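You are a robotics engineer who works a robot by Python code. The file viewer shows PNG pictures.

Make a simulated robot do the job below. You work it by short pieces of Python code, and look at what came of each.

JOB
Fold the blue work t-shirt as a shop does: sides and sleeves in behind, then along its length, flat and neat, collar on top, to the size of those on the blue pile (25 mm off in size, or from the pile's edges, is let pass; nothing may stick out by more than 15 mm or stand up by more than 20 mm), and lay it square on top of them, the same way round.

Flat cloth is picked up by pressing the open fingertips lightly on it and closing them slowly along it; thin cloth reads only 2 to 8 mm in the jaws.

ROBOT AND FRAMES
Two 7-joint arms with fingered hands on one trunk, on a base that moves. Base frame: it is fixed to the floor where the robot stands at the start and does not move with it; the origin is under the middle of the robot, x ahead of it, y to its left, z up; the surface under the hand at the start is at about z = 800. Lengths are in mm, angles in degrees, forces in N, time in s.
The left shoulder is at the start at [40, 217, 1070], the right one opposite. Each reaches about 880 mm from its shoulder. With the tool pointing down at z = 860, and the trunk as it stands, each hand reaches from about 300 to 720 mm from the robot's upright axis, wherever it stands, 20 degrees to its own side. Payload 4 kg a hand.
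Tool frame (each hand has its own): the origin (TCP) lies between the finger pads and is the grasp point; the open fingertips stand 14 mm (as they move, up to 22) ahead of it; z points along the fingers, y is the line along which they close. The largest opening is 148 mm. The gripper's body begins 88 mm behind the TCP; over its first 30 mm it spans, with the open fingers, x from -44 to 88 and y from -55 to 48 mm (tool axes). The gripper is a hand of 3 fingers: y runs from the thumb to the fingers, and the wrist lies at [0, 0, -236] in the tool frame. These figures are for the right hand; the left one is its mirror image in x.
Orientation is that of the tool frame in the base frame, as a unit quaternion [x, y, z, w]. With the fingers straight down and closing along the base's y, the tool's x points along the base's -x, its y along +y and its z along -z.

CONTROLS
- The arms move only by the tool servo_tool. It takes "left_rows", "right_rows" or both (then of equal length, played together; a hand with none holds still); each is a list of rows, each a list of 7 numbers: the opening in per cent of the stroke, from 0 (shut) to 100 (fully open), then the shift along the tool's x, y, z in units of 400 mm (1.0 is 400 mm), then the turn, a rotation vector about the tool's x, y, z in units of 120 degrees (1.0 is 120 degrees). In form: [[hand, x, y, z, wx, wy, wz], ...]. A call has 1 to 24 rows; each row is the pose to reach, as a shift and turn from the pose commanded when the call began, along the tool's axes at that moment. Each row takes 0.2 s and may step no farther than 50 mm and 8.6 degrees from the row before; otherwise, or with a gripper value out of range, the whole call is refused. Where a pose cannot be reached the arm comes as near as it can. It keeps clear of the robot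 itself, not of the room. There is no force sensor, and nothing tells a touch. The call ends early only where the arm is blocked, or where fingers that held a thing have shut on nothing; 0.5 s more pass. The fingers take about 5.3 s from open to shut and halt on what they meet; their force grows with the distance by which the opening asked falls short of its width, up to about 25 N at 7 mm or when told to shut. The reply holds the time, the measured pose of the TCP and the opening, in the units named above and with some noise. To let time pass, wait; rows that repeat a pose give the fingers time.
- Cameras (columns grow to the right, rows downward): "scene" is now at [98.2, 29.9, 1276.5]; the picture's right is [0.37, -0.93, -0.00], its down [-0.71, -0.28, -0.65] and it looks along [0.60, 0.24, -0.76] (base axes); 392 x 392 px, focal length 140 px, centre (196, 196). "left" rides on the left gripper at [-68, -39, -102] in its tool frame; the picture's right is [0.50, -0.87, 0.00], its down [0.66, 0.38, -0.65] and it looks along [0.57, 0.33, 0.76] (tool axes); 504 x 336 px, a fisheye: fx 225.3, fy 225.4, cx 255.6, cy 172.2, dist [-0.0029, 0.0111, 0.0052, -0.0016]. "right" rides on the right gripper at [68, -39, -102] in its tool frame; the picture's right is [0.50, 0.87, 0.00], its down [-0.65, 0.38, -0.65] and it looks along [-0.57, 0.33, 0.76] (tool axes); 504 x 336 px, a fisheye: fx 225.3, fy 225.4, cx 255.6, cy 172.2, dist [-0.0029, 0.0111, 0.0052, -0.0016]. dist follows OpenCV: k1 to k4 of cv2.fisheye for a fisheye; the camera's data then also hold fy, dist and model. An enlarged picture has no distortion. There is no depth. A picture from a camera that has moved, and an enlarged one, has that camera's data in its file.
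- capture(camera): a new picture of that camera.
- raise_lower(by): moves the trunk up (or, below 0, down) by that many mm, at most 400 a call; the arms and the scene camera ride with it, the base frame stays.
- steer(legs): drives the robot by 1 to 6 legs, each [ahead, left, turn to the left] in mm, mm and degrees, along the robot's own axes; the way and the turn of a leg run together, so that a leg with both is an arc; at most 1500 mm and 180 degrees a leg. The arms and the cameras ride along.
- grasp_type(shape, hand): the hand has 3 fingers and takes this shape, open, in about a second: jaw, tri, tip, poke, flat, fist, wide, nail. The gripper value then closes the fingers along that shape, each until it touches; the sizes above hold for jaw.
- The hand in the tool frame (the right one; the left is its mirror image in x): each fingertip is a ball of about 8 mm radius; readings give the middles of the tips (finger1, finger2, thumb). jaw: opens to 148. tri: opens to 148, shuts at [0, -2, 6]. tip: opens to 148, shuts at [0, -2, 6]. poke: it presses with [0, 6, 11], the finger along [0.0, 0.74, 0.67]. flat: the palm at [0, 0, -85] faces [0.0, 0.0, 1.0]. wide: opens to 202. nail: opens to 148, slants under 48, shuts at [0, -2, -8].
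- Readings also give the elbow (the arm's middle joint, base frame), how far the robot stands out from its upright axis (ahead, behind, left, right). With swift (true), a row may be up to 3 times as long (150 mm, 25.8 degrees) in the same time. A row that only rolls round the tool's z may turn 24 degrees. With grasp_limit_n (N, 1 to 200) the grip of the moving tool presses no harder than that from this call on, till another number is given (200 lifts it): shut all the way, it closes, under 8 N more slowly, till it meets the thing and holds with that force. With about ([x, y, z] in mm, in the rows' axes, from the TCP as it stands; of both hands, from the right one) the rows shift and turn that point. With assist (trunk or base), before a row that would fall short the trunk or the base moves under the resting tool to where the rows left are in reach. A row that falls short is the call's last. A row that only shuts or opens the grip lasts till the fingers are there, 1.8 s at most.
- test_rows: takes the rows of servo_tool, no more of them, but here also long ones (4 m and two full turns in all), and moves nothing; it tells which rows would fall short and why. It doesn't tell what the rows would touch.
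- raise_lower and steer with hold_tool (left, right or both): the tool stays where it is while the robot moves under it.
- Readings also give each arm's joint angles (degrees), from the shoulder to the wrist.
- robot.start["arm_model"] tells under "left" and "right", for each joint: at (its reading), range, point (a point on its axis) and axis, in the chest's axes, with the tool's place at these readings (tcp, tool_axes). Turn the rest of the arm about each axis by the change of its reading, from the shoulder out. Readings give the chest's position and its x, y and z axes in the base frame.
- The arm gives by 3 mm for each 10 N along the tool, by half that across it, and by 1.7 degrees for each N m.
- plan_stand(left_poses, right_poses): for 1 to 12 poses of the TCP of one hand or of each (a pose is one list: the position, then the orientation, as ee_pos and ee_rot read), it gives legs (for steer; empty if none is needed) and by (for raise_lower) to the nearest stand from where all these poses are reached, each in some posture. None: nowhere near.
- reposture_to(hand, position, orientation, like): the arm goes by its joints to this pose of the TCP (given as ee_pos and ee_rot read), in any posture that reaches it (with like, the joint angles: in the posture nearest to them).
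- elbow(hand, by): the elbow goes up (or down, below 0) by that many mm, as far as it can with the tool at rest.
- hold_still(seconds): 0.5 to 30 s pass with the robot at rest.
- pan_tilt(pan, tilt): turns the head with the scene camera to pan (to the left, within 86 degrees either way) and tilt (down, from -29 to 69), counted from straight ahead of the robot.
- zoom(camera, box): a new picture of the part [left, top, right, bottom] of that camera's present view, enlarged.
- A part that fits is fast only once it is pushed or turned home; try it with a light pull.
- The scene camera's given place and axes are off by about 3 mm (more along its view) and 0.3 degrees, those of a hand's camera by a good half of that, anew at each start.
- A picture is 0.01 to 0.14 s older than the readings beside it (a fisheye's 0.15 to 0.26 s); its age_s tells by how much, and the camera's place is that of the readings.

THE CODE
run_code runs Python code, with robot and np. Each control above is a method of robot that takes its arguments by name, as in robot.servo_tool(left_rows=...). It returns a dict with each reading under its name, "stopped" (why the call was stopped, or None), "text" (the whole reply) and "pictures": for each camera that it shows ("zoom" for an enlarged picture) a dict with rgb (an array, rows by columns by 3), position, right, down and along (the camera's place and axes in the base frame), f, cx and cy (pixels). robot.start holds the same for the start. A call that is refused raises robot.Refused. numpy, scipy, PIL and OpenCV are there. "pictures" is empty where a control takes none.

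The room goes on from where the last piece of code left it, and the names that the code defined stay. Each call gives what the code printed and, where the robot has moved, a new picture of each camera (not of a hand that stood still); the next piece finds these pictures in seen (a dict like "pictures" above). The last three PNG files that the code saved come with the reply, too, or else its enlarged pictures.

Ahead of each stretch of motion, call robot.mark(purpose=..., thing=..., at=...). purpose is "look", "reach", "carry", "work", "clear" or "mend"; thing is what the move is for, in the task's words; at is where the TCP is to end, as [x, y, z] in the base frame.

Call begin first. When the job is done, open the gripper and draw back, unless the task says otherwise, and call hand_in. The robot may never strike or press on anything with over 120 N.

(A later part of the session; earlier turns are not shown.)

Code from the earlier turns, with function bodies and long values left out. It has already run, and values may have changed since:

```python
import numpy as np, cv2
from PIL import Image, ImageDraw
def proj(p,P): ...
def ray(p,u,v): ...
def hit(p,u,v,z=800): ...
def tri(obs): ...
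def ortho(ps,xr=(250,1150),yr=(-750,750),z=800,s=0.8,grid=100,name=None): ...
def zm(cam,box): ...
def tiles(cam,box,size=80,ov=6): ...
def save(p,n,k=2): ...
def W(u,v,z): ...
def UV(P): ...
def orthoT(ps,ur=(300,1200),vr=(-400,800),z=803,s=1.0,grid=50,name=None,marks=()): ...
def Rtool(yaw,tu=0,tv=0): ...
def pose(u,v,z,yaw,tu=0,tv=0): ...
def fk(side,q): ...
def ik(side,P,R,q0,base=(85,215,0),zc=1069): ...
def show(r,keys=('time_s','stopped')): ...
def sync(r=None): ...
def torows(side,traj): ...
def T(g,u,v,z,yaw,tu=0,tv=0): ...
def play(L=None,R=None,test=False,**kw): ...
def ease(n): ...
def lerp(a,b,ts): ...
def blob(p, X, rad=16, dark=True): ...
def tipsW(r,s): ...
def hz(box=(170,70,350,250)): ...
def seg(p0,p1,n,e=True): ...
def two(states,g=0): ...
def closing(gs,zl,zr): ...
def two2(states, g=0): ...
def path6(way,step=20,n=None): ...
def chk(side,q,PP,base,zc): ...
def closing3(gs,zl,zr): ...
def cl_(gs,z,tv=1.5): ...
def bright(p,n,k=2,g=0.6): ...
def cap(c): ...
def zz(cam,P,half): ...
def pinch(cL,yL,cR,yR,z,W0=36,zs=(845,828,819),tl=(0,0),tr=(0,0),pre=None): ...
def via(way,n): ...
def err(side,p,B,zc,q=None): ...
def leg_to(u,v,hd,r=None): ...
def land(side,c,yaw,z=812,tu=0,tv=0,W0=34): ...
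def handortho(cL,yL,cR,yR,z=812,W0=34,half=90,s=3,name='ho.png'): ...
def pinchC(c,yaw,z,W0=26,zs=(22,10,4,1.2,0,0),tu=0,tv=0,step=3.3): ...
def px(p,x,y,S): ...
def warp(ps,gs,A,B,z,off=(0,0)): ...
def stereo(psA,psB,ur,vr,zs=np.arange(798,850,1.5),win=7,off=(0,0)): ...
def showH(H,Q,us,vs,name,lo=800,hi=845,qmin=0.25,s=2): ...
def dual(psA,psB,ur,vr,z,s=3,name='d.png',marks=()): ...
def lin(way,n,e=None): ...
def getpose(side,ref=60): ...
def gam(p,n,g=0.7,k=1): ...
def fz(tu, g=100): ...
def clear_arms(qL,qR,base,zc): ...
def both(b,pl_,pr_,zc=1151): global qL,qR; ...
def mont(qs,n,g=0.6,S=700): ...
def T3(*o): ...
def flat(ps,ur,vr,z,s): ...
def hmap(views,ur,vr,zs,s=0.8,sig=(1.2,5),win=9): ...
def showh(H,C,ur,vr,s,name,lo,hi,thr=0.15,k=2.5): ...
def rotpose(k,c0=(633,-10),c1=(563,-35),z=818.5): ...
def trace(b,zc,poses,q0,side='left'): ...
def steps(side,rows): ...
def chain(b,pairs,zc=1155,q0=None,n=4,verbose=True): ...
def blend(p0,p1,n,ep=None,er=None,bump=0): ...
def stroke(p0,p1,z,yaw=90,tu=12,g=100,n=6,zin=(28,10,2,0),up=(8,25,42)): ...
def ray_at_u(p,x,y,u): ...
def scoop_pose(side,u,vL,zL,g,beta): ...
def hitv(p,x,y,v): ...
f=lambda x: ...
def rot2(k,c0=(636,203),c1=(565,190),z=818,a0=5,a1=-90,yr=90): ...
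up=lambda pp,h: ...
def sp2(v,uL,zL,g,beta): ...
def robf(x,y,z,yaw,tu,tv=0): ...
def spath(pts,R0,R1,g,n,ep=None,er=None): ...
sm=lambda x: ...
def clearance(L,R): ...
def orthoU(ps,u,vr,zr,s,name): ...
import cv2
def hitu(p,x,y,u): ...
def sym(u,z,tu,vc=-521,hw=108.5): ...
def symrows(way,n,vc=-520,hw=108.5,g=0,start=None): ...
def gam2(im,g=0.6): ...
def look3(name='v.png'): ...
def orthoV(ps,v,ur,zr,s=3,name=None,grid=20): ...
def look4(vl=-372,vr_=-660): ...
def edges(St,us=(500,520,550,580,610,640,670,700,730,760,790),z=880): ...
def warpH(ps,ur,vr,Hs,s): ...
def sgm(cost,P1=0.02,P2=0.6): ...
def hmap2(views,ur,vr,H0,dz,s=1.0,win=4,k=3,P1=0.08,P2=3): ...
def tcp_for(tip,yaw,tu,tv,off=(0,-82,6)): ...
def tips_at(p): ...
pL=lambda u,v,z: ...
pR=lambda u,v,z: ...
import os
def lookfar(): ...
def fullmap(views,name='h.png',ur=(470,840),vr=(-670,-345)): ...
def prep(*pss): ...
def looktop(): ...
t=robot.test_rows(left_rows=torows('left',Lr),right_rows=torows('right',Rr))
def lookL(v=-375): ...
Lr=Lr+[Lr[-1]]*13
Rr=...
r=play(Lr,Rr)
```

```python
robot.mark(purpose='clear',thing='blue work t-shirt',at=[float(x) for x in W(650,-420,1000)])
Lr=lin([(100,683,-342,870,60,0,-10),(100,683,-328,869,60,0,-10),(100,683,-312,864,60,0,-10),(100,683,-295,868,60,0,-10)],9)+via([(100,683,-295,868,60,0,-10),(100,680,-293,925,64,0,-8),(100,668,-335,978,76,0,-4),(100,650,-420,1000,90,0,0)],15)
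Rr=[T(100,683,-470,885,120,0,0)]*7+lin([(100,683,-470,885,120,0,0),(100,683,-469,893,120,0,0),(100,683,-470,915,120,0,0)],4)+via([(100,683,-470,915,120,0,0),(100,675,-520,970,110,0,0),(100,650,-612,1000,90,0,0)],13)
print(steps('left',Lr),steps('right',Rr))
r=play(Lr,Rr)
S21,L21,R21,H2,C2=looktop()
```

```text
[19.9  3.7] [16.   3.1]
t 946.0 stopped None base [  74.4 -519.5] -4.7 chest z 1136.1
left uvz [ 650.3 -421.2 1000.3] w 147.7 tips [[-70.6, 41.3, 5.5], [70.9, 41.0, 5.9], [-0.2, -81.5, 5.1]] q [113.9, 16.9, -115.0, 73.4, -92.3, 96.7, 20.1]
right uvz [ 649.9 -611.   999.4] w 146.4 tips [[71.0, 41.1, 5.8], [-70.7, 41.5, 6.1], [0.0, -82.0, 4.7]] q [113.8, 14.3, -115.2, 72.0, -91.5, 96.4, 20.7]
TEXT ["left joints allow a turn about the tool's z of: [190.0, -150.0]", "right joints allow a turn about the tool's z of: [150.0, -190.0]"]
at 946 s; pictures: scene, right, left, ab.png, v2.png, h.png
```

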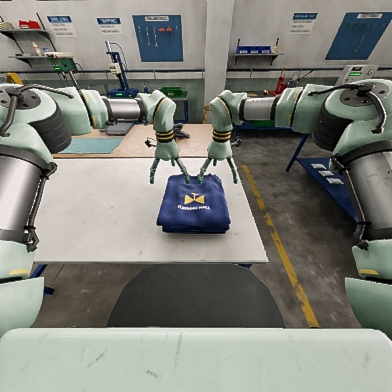

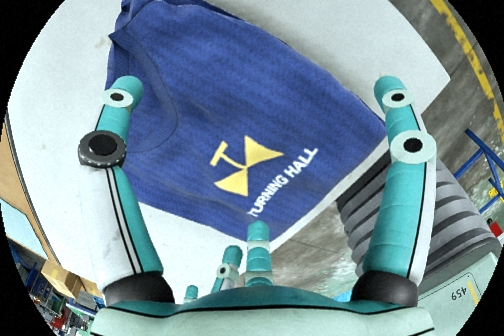

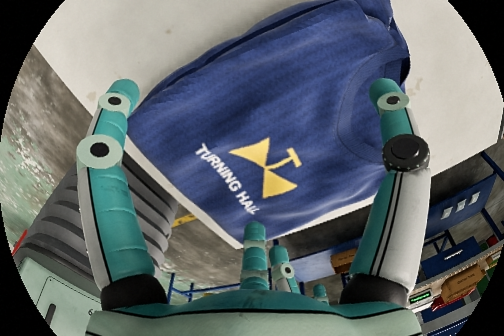

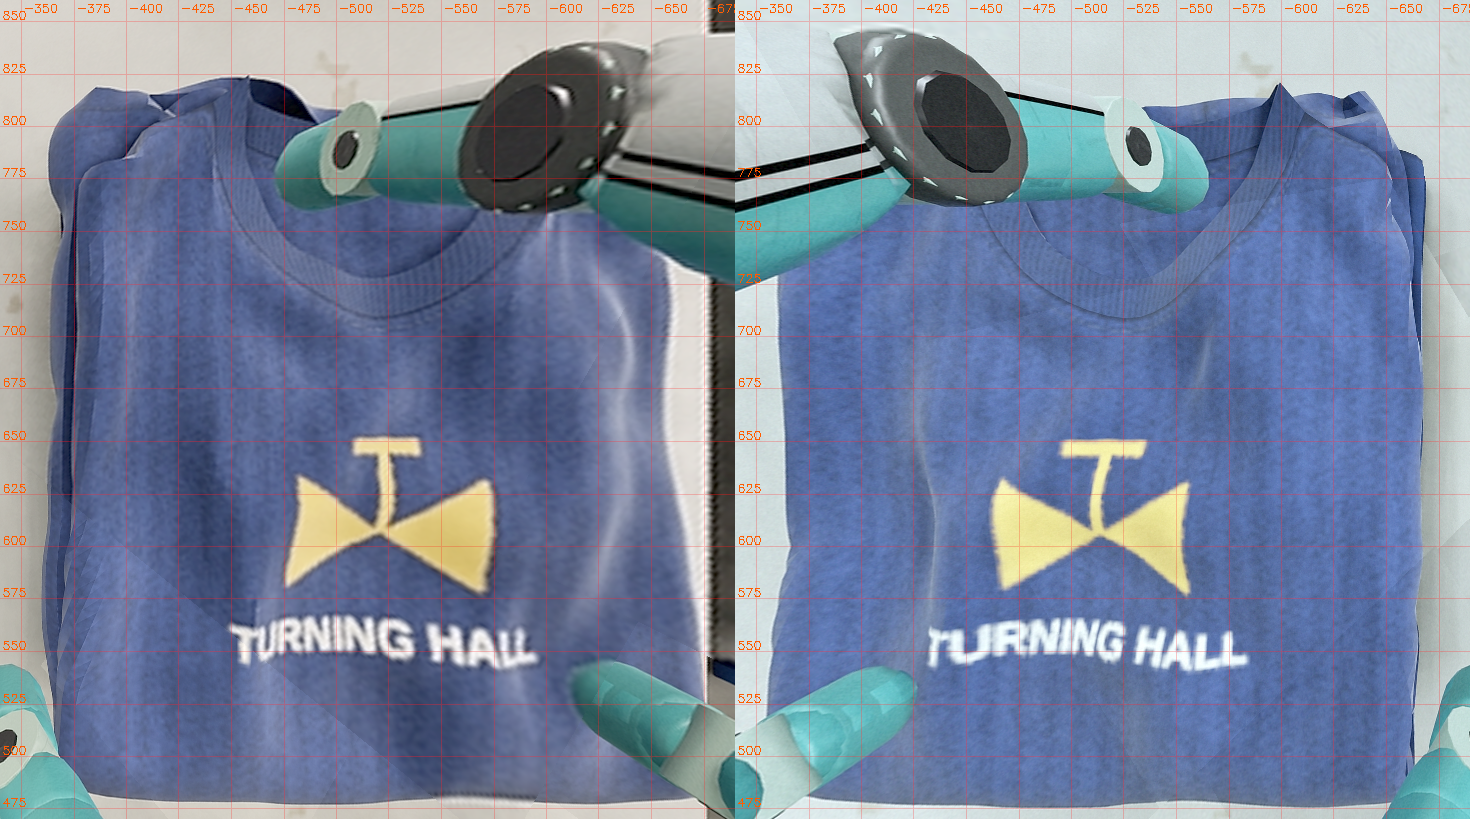

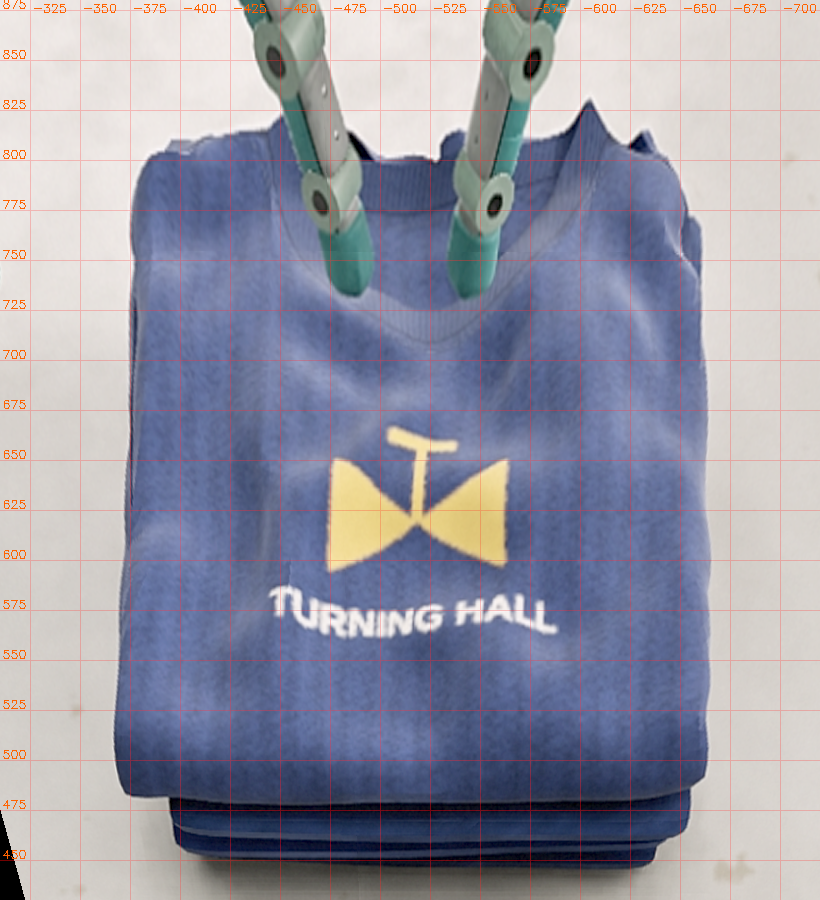

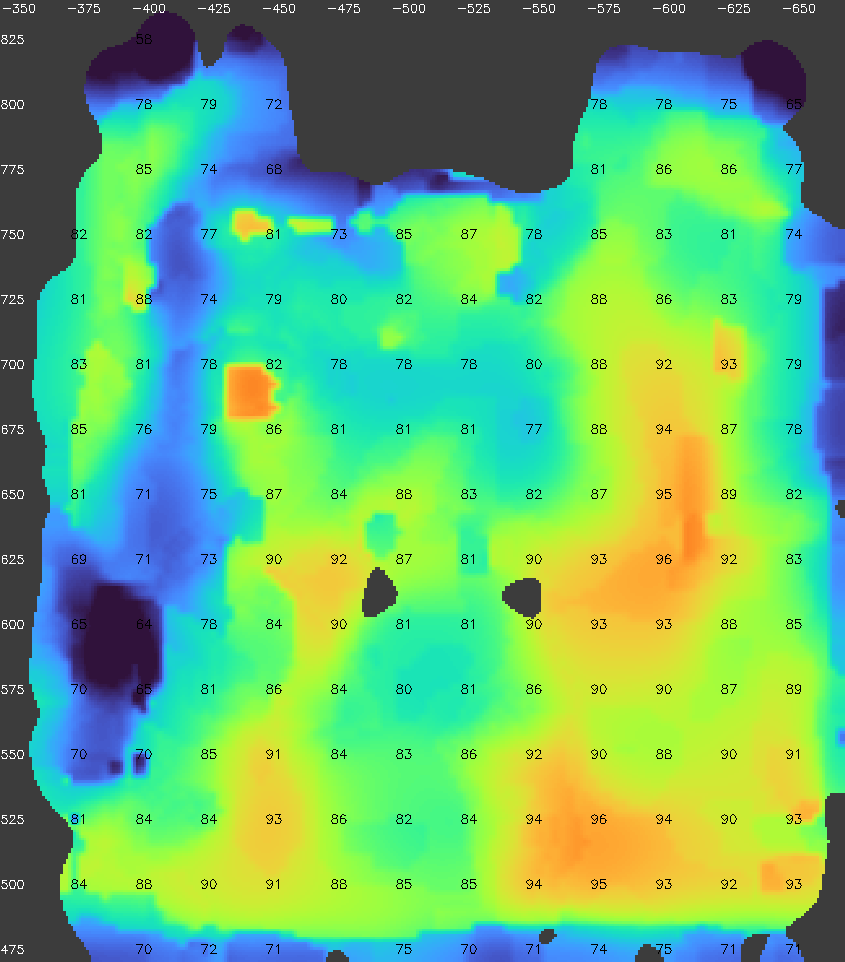

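```python
robot.mark(purpose='work',thing='blue work t-shirt: pat both sides in at the widest place',at=[float(x) for x in W(636,-343,881.5)])
Lr=via([(100,650,-420,1000,90,0,0),(100,644,-340,972,73,0,3),(100,637,-301,915,62,0,7),(100,636,-299,878,60,0,8),(100,636,-306,873,60,0,8)],13)
Rr=via([(100,650,-612,1000,90,0,0),(100,644,-690,972,107,0,-3),(100,637,-728,917,118,0,-7),(100,636,-729,884,120,0,-8),(100,636,-722,879,120,0,-8)],13)
print(steps('left',Lr),steps('right',Rr))
r=play(Lr,Rr); print(np.round(tipsW(r,'left'),1),np.round(tipsW(r,'right'),1))
Lr=lin([(100,636,-306,873,60,0,8),(100,636,-318,873,60,0,8),(100,636,-328,875,60,0,8),(100,636,-330,881.5,60,0,8),(100,636,-337,882,60,0,8),(100,636,-344,882,60,0,8)],15)
Rr=lin([(100,636,-722,879,120,0,-8),(100,636,-716,879,120,0,-8),(100,636,-711,881,120,0,-8),(100,636,-705,882,120,0,-8),(100,636,-698,882,120,0,-8),(100,636,-692,882,120,0,-8)],15)
r=play(Lr,Rr); print(np.round(tipsW(r,'left'),1),np.round(tipsW(r,'right'),1))
S22,L22,R22=look4(-380,-655)
```

```text
[20.7  3.8] [20.   3.7]
t 949.8 stopped None base [  74.4 -519.5] -4.7 chest z 1136.6
left uvz [ 637.1 -306.7  872.8] w 147.7 tips [[-70.6, 41.3, 5.5], [70.9, 41.0, 5.9], [-0.2, -81.5, 5.1]] q [106.4, 26.9, -124.7, 83.9, -101.1, 84.7, -3.9]
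right uvz [ 635.8 -721.   878.3] w 146.4 tips [[71.0, 41.1, 5.8], [-70.7, 41.5, 6.1], [0.0, -82.0, 4.7]] q [106.9, 24.1, -124.6, 83.6, -100.2, 85.1, -2.3]
TEXT ["left joints allow a turn about the tool's z of: [160.0, -180.0]", "right joints allow a turn about the tool's z of: [180.0, -170.0]"]
[[ 636.6 -224.9  878.3]
 [ 566.1 -346.5  861.6]
 [ 707.7 -346.3  862.2]] [[ 635.5 -803.1  884.1]
 [ 564.6 -681.6  866.7]
 [ 706.9 -681.3  867.8]]
t 953.4 stopped None base [  74.4 -519.4] -4.7 chest z 1136.6
left uvz [ 636.9 -343.8  883.2] w 146.4 tips [[-70.6, 41.3, 5.5], [71.7, 40.4, 4.8], [0.0, -82.4, 4.7]] q [106.6, 22.9, -123.1, 82.9, -100.2, 86.2, -1.7]
right uvz [ 636.  -690.9  882.5] w 147.7 tips [[71.0, 41.1, 5.8], [-73.0, 39.3, 6.0], [0.0, -82.3, 5.8]] q [106.6, 20.6, -123.4, 82.3, -99.6, 86.1, -0.5]
TEXT ["left joints allow a turn about the tool's z of: [170.0, -180.0]", "right joints allow a turn about the tool's z of: [200.0, -170.0]"]
[[ 636.5 -262.   888.5]
 [ 566.1 -384.7  873. ]
 [ 708.3 -384.   873.1]] [[ 635.6 -773.   888.3]
 [ 565.5 -648.4  870.4]
 [ 707.3 -651.2  871.1]]
at 954 s; pictures: scene, right, left, v1.png, v2.png, v3.png
```

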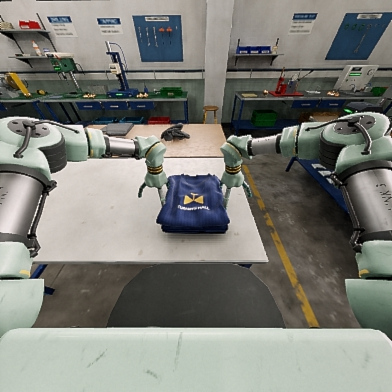

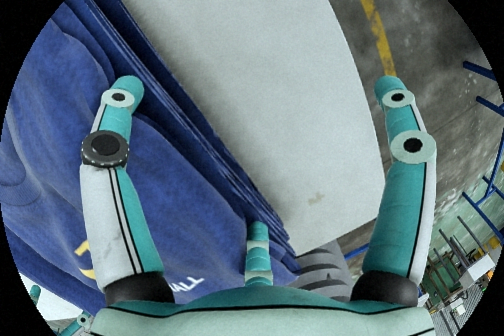

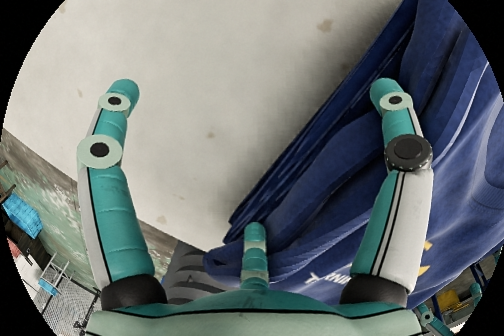

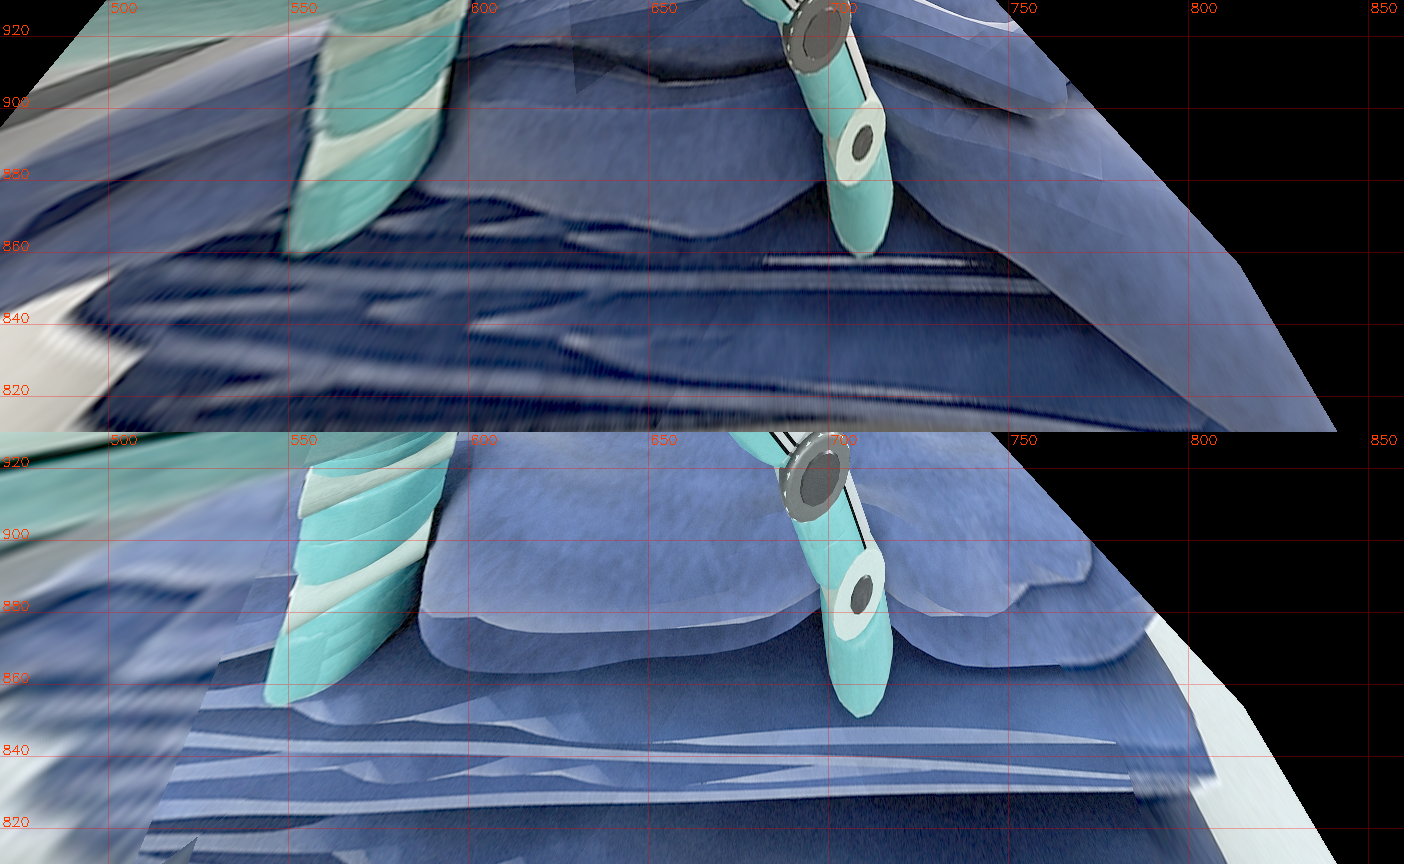

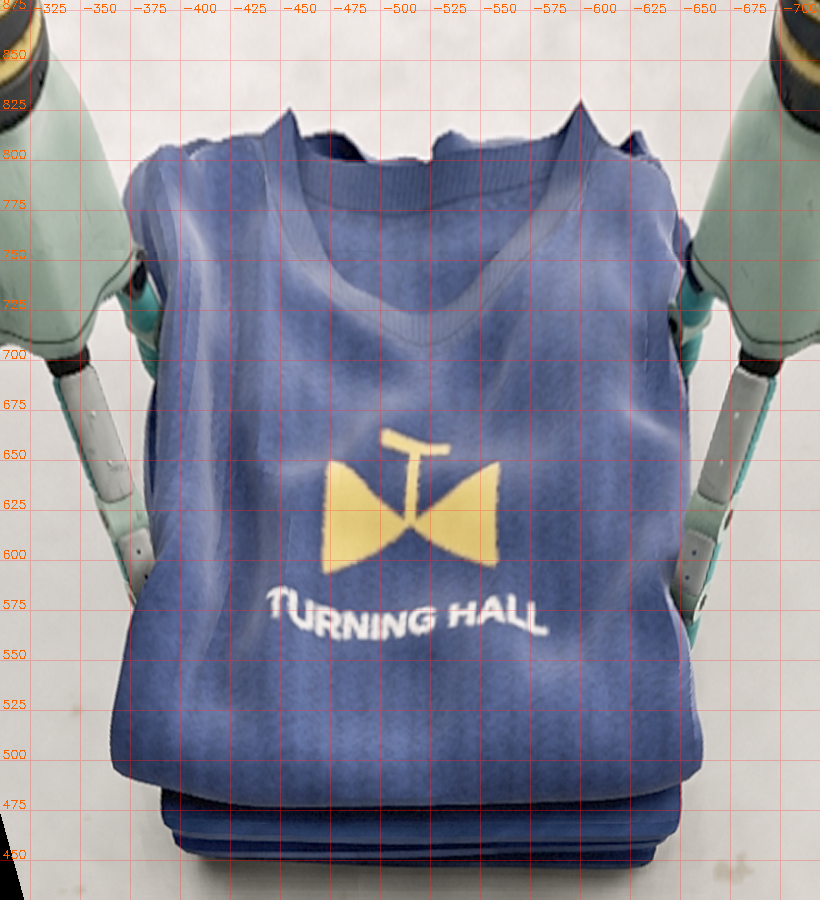

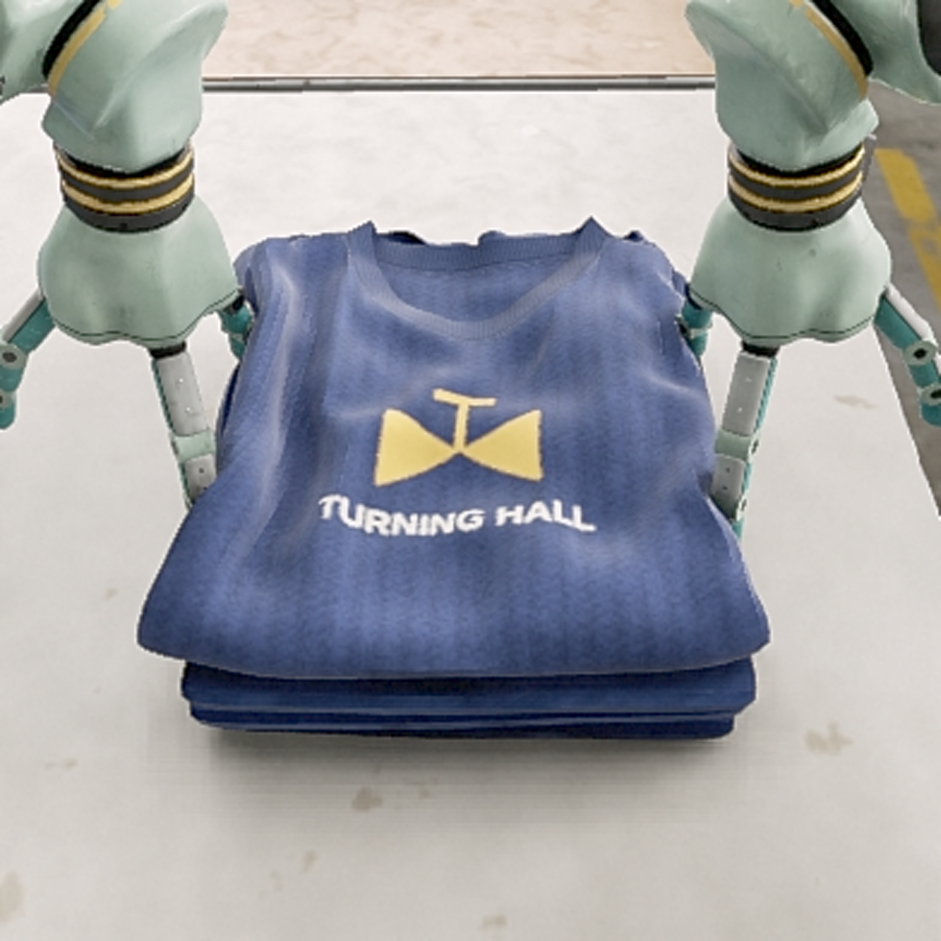

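```python
robot.mark(purpose='clear',thing='blue work t-shirt',at=[float(x) for x in W(650,-420,1000)])
Lr=lin([(100,636,-344,882,60,0,8),(100,636,-333,882.5,60,0,8),(100,636,-318,882,60,0,8),(100,636,-300,886,60,0,8)],11)+via([(100,636,-300,886,60,0,8),(100,638,-300,935,65,0,6),(100,644,-345,982,77,0,3),(100,650,-420,1000,90,0,0)],13)
Rr=lin([(100,636,-692,882,120,0,-8),(100,636,-701,883,120,0,-8),(100,636,-712,883,120,0,-8),(100,636,-727,888,120,0,-8)],11)+via([(100,636,-727,888,120,0,-8),(100,638,-728,935,115,0,-6),(100,644,-686,982,103,0,-3),(100,650,-612,1000,90,0,0)],13)
print(steps('left',Lr),steps('right',Rr))
r=play(Lr,Rr)
S23,L23,R23,H2,C2=looktop()
print(edges(S23))
```

```text
[20.6  3.8] [19.8  3.8]
t 959.6 stopped None base [  74.4 -519.5] -4.7 chest z 1136.6
left uvz [ 650.  -420.3 1000.2] w 147.2 tips [[-70.6, 41.3, 5.5], [70.8, 41.1, 5.6], [0.3, -81.7, 6.6]] q [114.1, 16.8, -115.5, 73.4, -91.9, 96.6, 19.7]
right uvz [ 650.1 -610.9  999.8] w 147.9 tips [[71.0, 41.1, 5.8], [-70.7, 41.4, 5.9], [0.0, -82.3, 5.8]] q [113.9, 14.1, -115.7, 71.6, -90.9, 96.4, 20.3]
TEXT ["left joints allow a turn about the tool's z of: [190.0, -150.0]", "right joints allow a turn about the tool's z of: [150.0, -190.0]"]
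[[ 500.  -363.5 -662.   298.5]
 [ 520.  -363.  -661.   298. ]
 [ 550.  -365.5 -661.   295.5]
 [ 580.  -368.  -656.5  288.5]
 [ 610.  -368.5 -658.5  290. ]
 [ 640.  -369.5 -654.5  285. ]
 [ 670.  -372.5 -656.5  284. ]
 [ 700.  -373.5 -654.5  281. ]
 [ 730.  -375.  -621.5  246.5]
 [ 760.  -399.5 -642.   242.5]
 [ 790.  -374.5 -645.   270.5]]
at 960 s; pictures: scene, right, left, ab.png, v2.png, h.png
```

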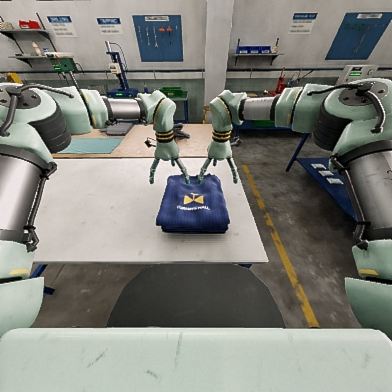

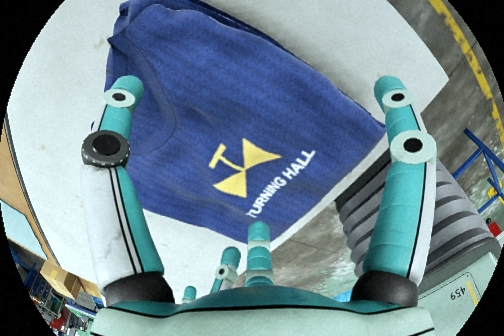

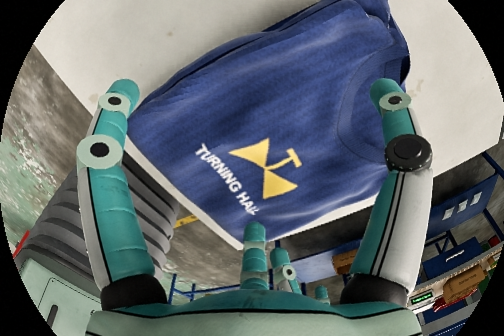

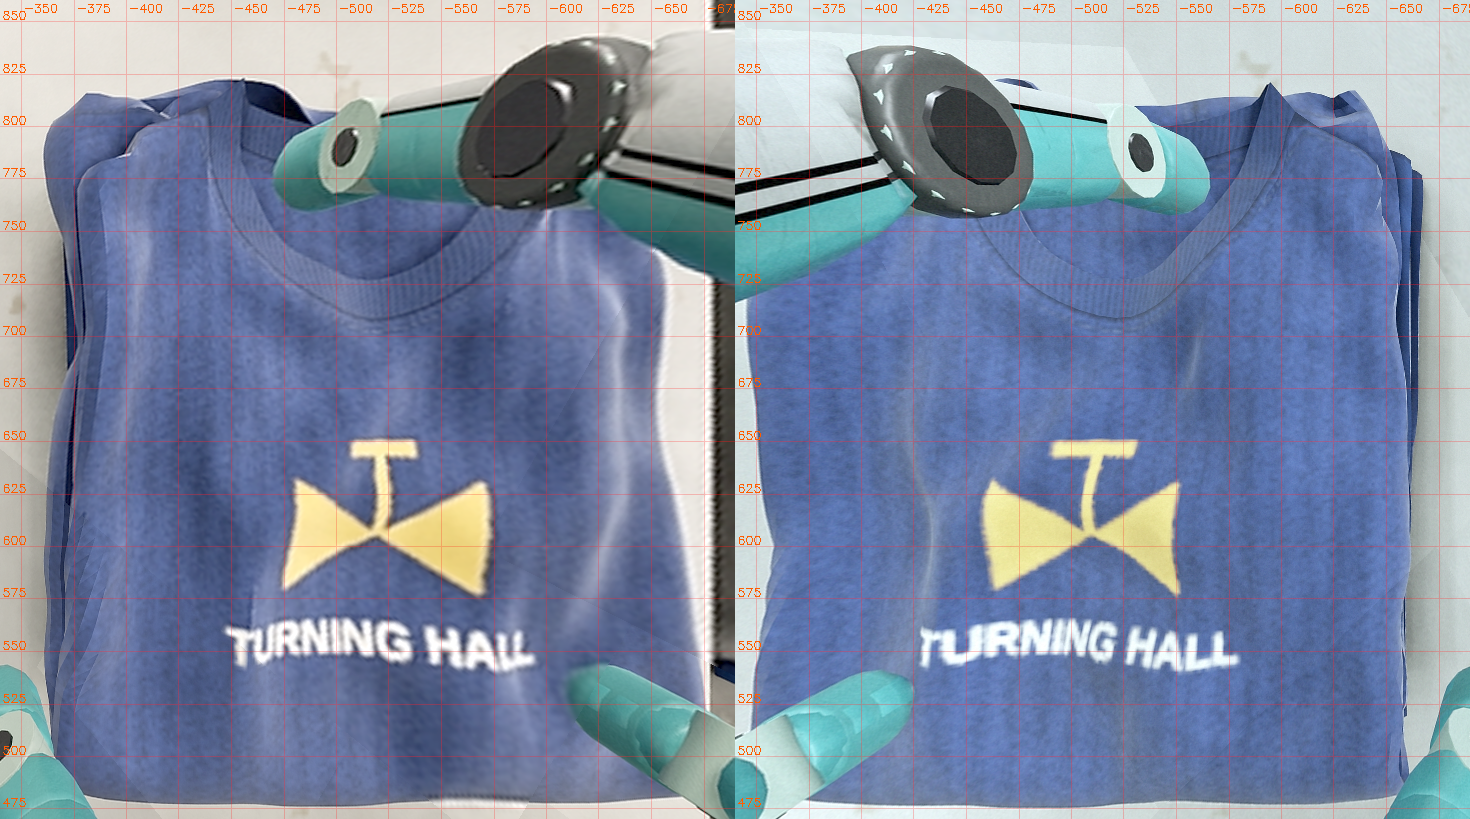

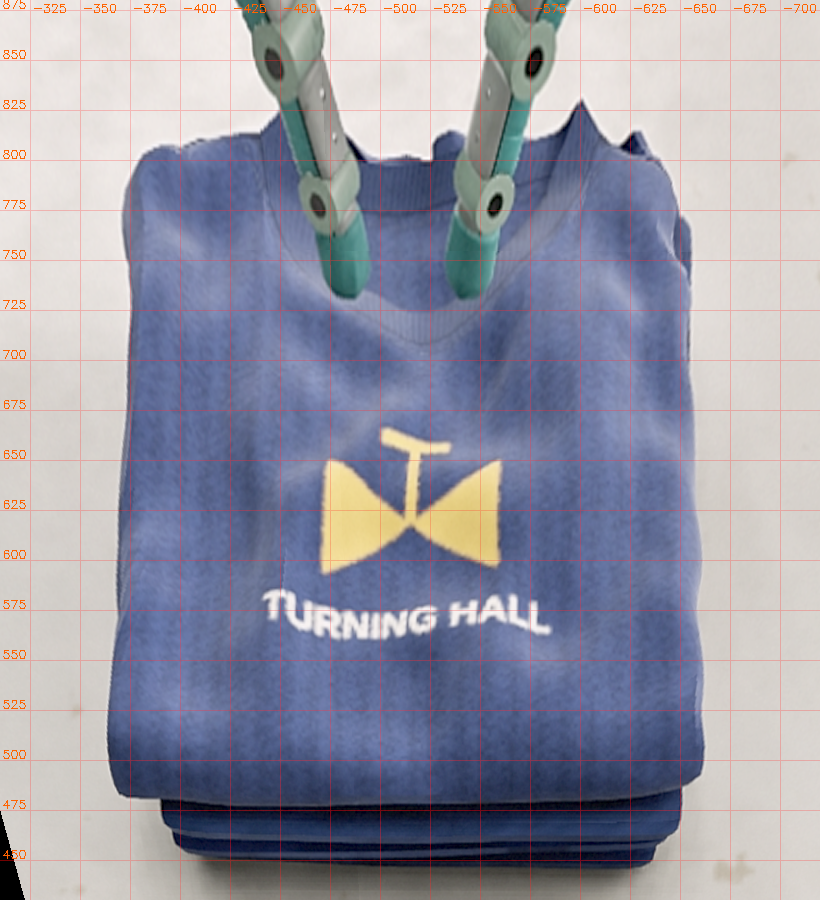

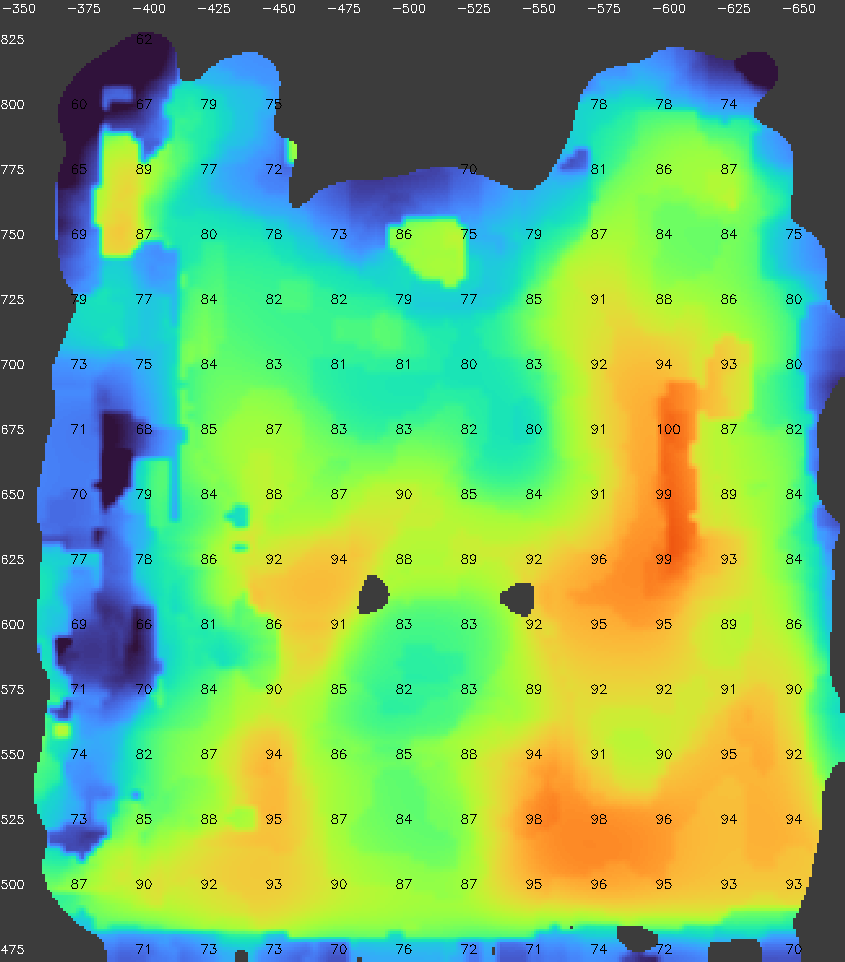

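```python
ur=(520,820); vr=(-450,-355)
H0=np.full((300,95),894.,np.float32)
H1,C1=hmap2([S23,L23],ur,vr,H0,np.arange(-14,20,1.0),win=4,P1=0.04,P2=4)
showh(H1,C1,ur,vr,1.0,'h1.png',865,915,thr=0.1,k=3.2)
ims=[np.array(Image.open('h1.png'))]; os.remove('h1.png')
for ps,z in ((L23,895),(R23,895),(S23,895)):
    orthoT(ps,ur,vr,z,3.2,25,'a.png'); ims.append(gam2(np.array(Image.open('a.png')),0.6))
os.remove('a.png')
Image.fromarray(np.concatenate([i[:960,:304] for i in ims],1)).save('h.png')
```

```text
at 960 s; pictures: h.png
```

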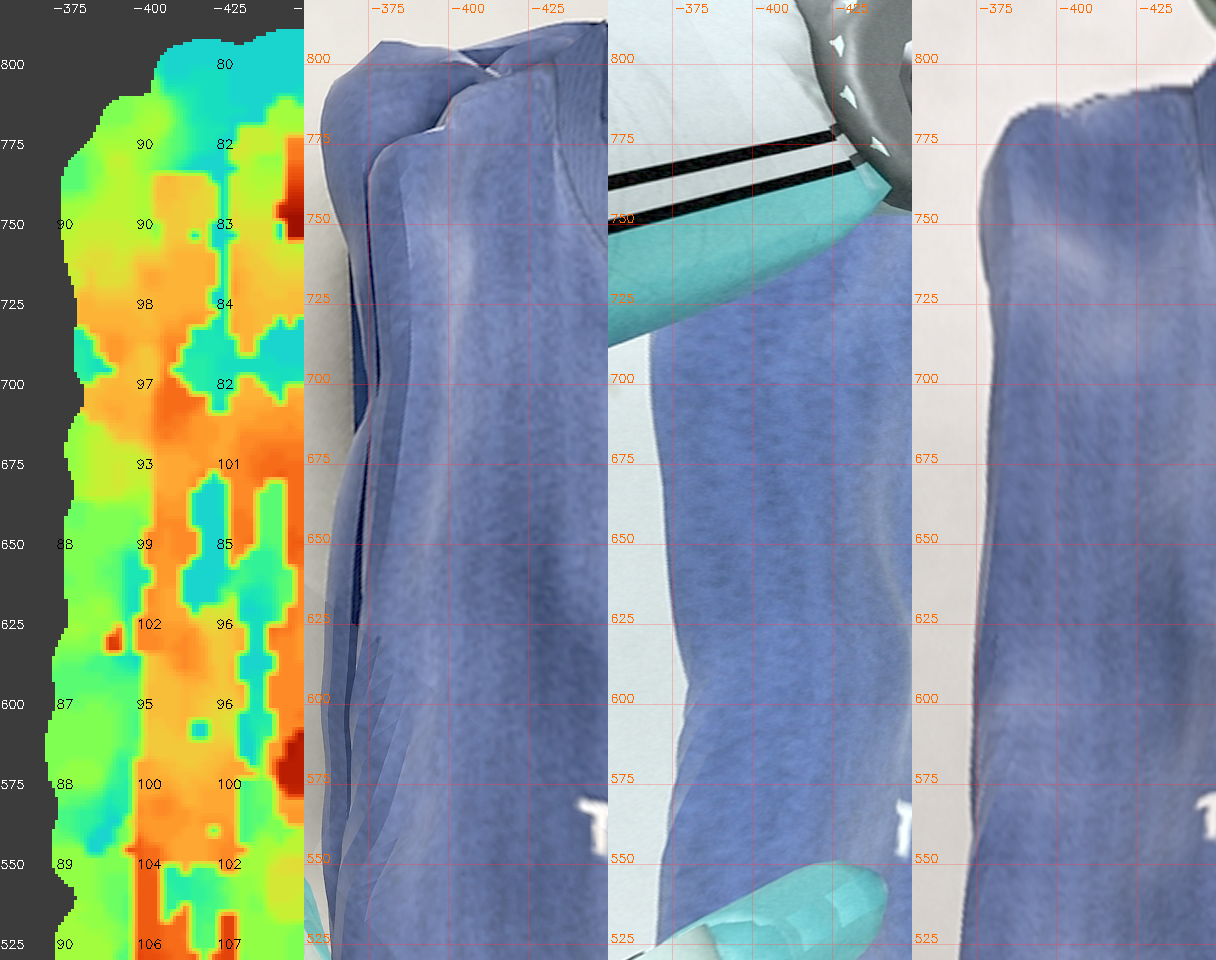

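```python
robot.mark(purpose='work',thing='blue work t-shirt: pat the curled left edge down',at=[float(x) for x in W(710,-371,892)])
Lr=via([(100,650,-420,1000,90,0,0),(70,690,-385,972,70,0,0),(46,709,-371,938,61,0,0),(40,710,-371,920,60,0,0)],16)+lin([(40,710,-371,920,60,0,0),(40,710,-371,902,60,0,0),(40,710,-371,891,60,0,0)],7)
print(steps('left',Lr))
r=play(Lr,None); print(np.round(tipsW(r,'left'),1))
robot.mark(purpose='clear',thing='blue work t-shirt',at=[float(x) for x in W(650,-420,1000)])
Lr=lin([(40,710,-371,891,60,0,0),(40,710,-371,900,60,0,0),(42,710,-371,922,60,0,0)],4)+via([(42,710,-371,922,60,0,0),(70,692,-385,972,70,0,0),(100,650,-420,1000,90,0,0)],16)
r=play(Lr,None)
S24,L24,R24,H2,C2=looktop()
print(edges(S24))
```

```text
[9.8 2.8]
t 964.9 stopped None base [  74.4 -519.5] -4.7 chest z 1136.6
left uvz [ 710.8 -371.3  891.5] w 59.3 tips [[-31.9, 18.2, 6.2], [32.0, 19.4, 5.2], [0.4, -38.0, 6.6]] q [100.6, 15.5, -118.1, 56.2, -93.2, 89.6, -21.0]
right uvz [ 650.3 -611.1  999.7] w 147.9 tips [[71.0, 41.1, 5.8], [-70.7, 41.4, 5.9], [0.0, -82.3, 5.8]] q [113.9, 14.1, -115.7, 71.7, -91.0, 96.3, 20.3]
TEXT ["left joints allow a turn about the tool's z of: [150.0, -190.0]"]
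[[ 710.9 -334.6  885.1]
 [ 678.1 -389.4  886.4]
 [ 743.6 -390.6  885. ]]
t 969.6 stopped None base [  74.4 -519.5] -4.7 chest z 1136.6
left uvz [ 650.  -420.8 1000. ] w 147.9 tips [[-70.8, 41.2, 6.0], [70.9, 41.3, 5.5], [-0.6, -82.3, 6.1]] q [113.9, 16.8, -115.1, 73.5, -92.5, 96.8, 20.2]
right uvz [ 650.3 -611.2  999.6] w 147.9 tips [[71.0, 41.1, 5.8], [-70.7, 41.4, 5.9], [0.0, -82.3, 5.8]] q [113.9, 14.1, -115.7, 71.7, -91.0, 96.3, 20.2]
TEXT ["left joints allow a turn about the tool's z of: [190.0, -150.0]"]
[[ 500.  -363.5 -662.   298.5]
 [ 520.  -363.  -661.   298. ]
 [ 550.  -365.5 -661.   295.5]
 [ 580.  -368.  -657.   289. ]
 [ 610.  -369.  -659.   290. ]
 [ 640.  -370.  -654.5  284.5]
 [ 670.  -371.5 -656.5  285. ]
 [ 700.  -372.  -654.5  282.5]
 [ 730.  -371.5 -621.5  250. ]
 [ 760.  -373.  -642.5  269.5]
 [ 790.  -375.5 -645.   269.5]]
at 970 s; pictures: scene, ab.png, v2.png, h.png
```

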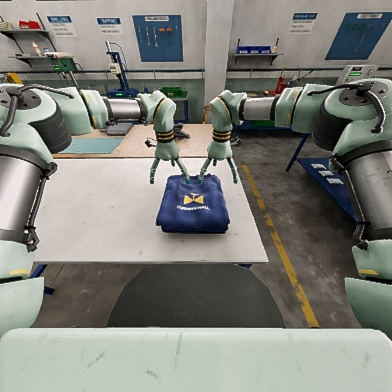

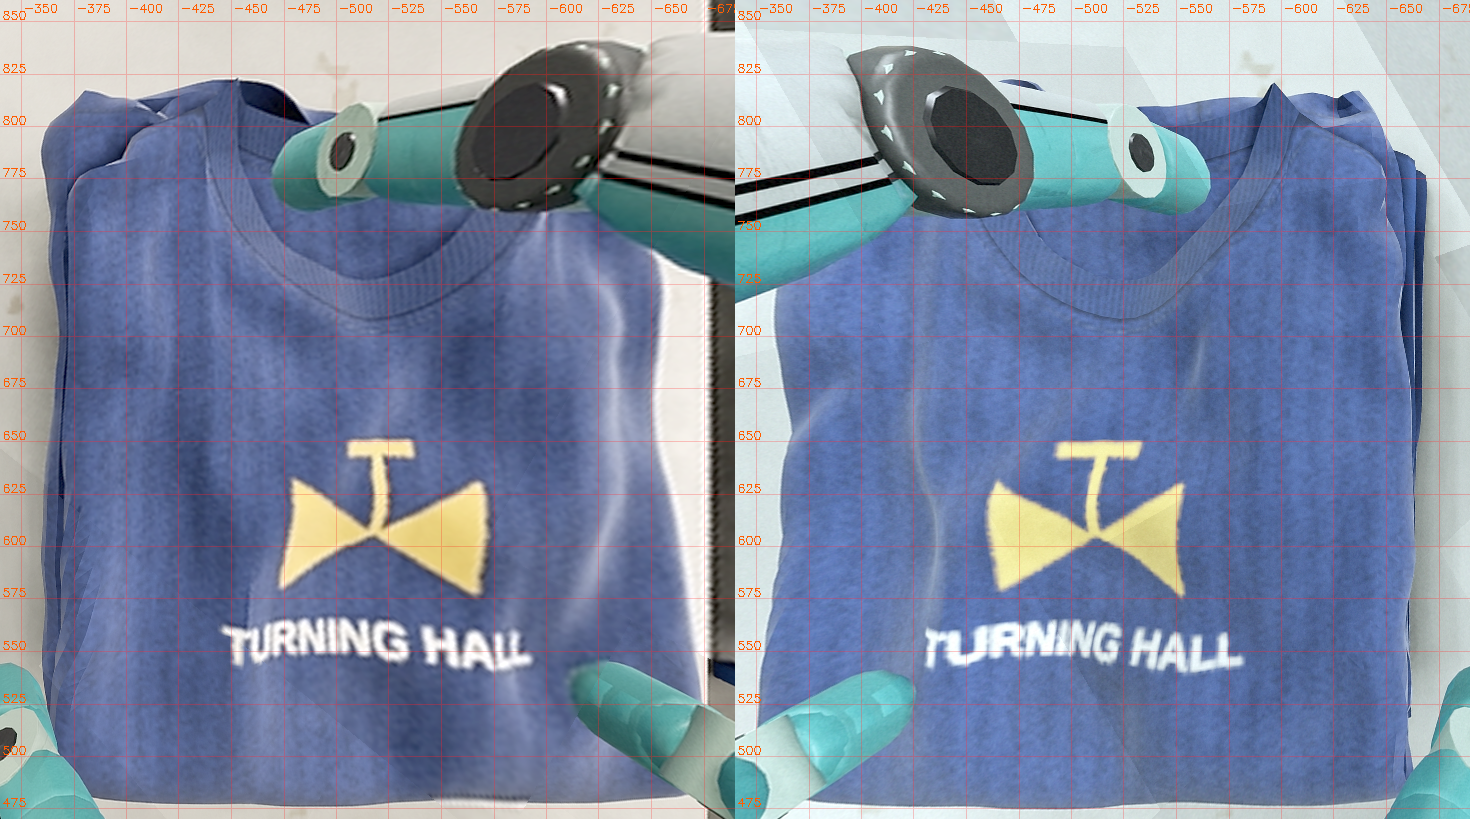

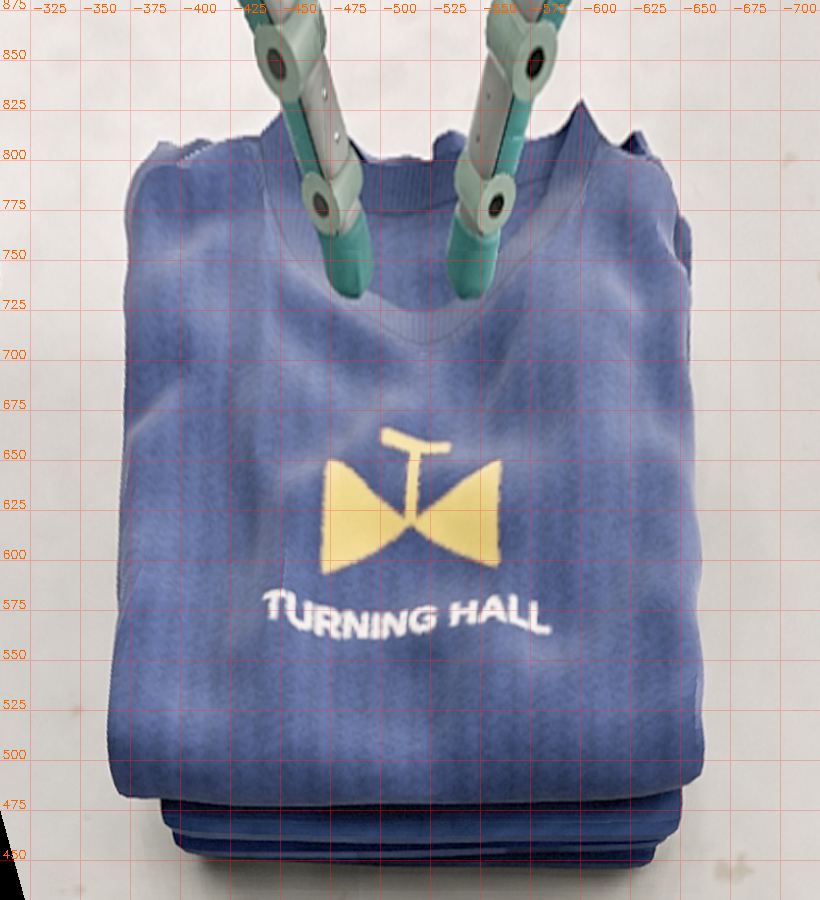

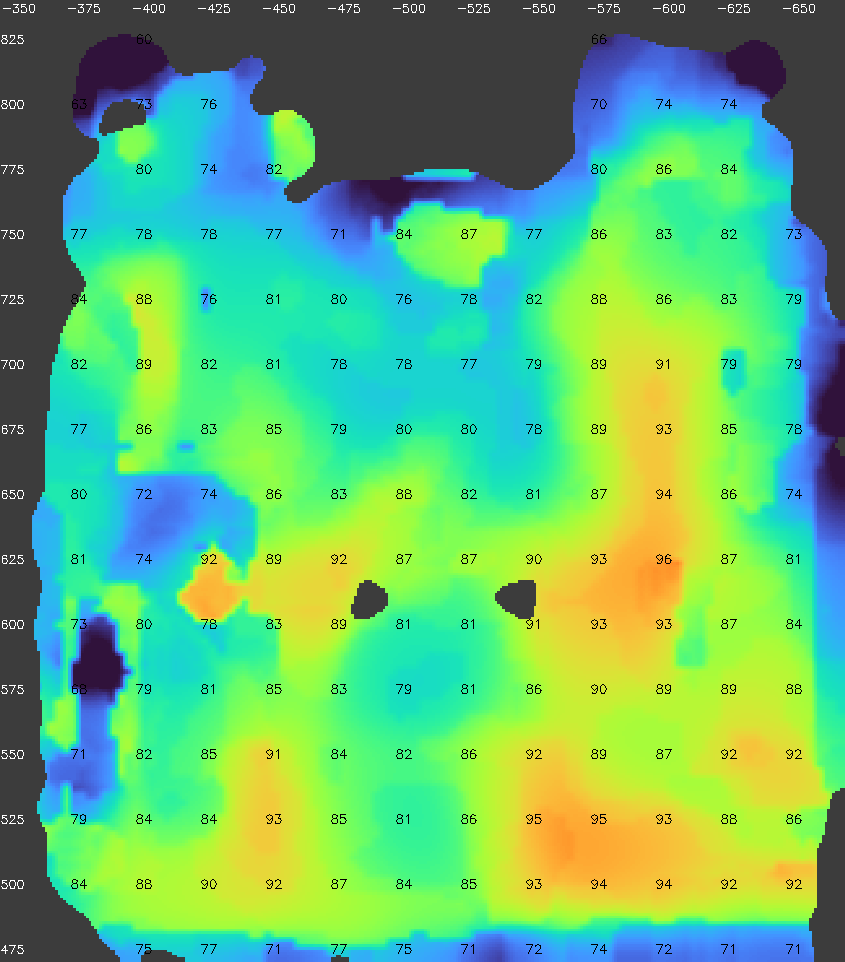

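```python
robot.mark(purpose='clear',thing='folded blue work t-shirt on the blue pile',at=[float(x) for x in W(530,-250,1020)])
Lr=via([(100,650,-420,1000,90,0,0),(100,600,-325,1018,90,0,0),(100,530,-250,1020,90,0,0)],11)
Rr=via([(100,650,-612,1000,90,0,0),(100,600,-710,1018,90,0,0),(100,530,-788,1020,90,0,0)],11)
print(steps('left',Lr),steps('right',Rr))
t=robot.test_rows(left_rows=torows('left',Lr),right_rows=torows('right',Rr)); print(t['text'].split('\n')[0])
if 'every row is in reach' in t['text']:
    r=play(Lr,Rr)
S25=tiles('scene',[140,160,250,245],64); print(edges(S25))
orthoT(S25,(430,880),(-720,-310),880,2.0,25,'v2.png'); Image.fromarray(gam2(np.array(Image.open('v2.png')),0.65)).save('v2.png')
s=zm('scene',[140,155,250,250]); Image.fromarray(cv2.resize(gam2(s['rgb'],0.7),None,fx=2.4,fy=2.4,interpolation=cv2.INTER_CUBIC)).save('v3.png')
L25=tiles('left',[250,20,504,300],100); R25=tiles('right',[0,20,254,300],100)
a=orthoV(L25,-368,(460,860),(790,930),3.4); b=orthoV(R25,-658,(460,860),(790,930),3.4)
Image.fromarray(np.concatenate([a,b],0)).save('v1.png')
```

```text
[23.3  0. ] [23.9  0. ]
every row is in reach
t 972.4 stopped None base [  74.4 -519.5] -4.7 chest z 1136.7
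left uvz [ 530.1 -250.6 1019. ] w 147.9 tips [[-70.8, 41.2, 6.0], [70.9, 41.3, 5.5], [-0.6, -82.3, 6.1]] q [128.1, 48.0, -121.8, 107.6, -97.1, 97.6, 21.3]
right uvz [ 530.  -787.4 1019.7] w 147.9 tips [[71.0, 41.1, 5.8], [-70.7, 41.4, 5.9], [0.0, -82.3, 5.8]] q [128.3, 46.1, -122.3, 107.4, -95.5, 96.3, 22.3]
TEXT ["left joints allow a turn about the tool's z of: [190.0, -150.0]", "right joints allow a turn about the tool's z of: [150.0, -190.0]"]
[[ 500.  -364.  -662.   298. ]
 [ 520.  -363.  -661.   298. ]
 [ 550.  -365.5 -661.   295.5]
 [ 580.  -368.  -657.   289. ]
 [ 610.  -369.  -659.   290. ]
 [ 640.  -370.  -654.5  284.5]
 [ 670.  -371.5 -656.5  285. ]
 [ 700.  -372.  -654.5  282.5]
 [ 730.  -371.5 -620.5  249. ]
 [ 760.  -373.  -642.5  269.5]
 [ 790.  -376.  -645.   269. ]]
at 972 s; pictures: scene, right, left, v2.png, v3.png, v1.png
```

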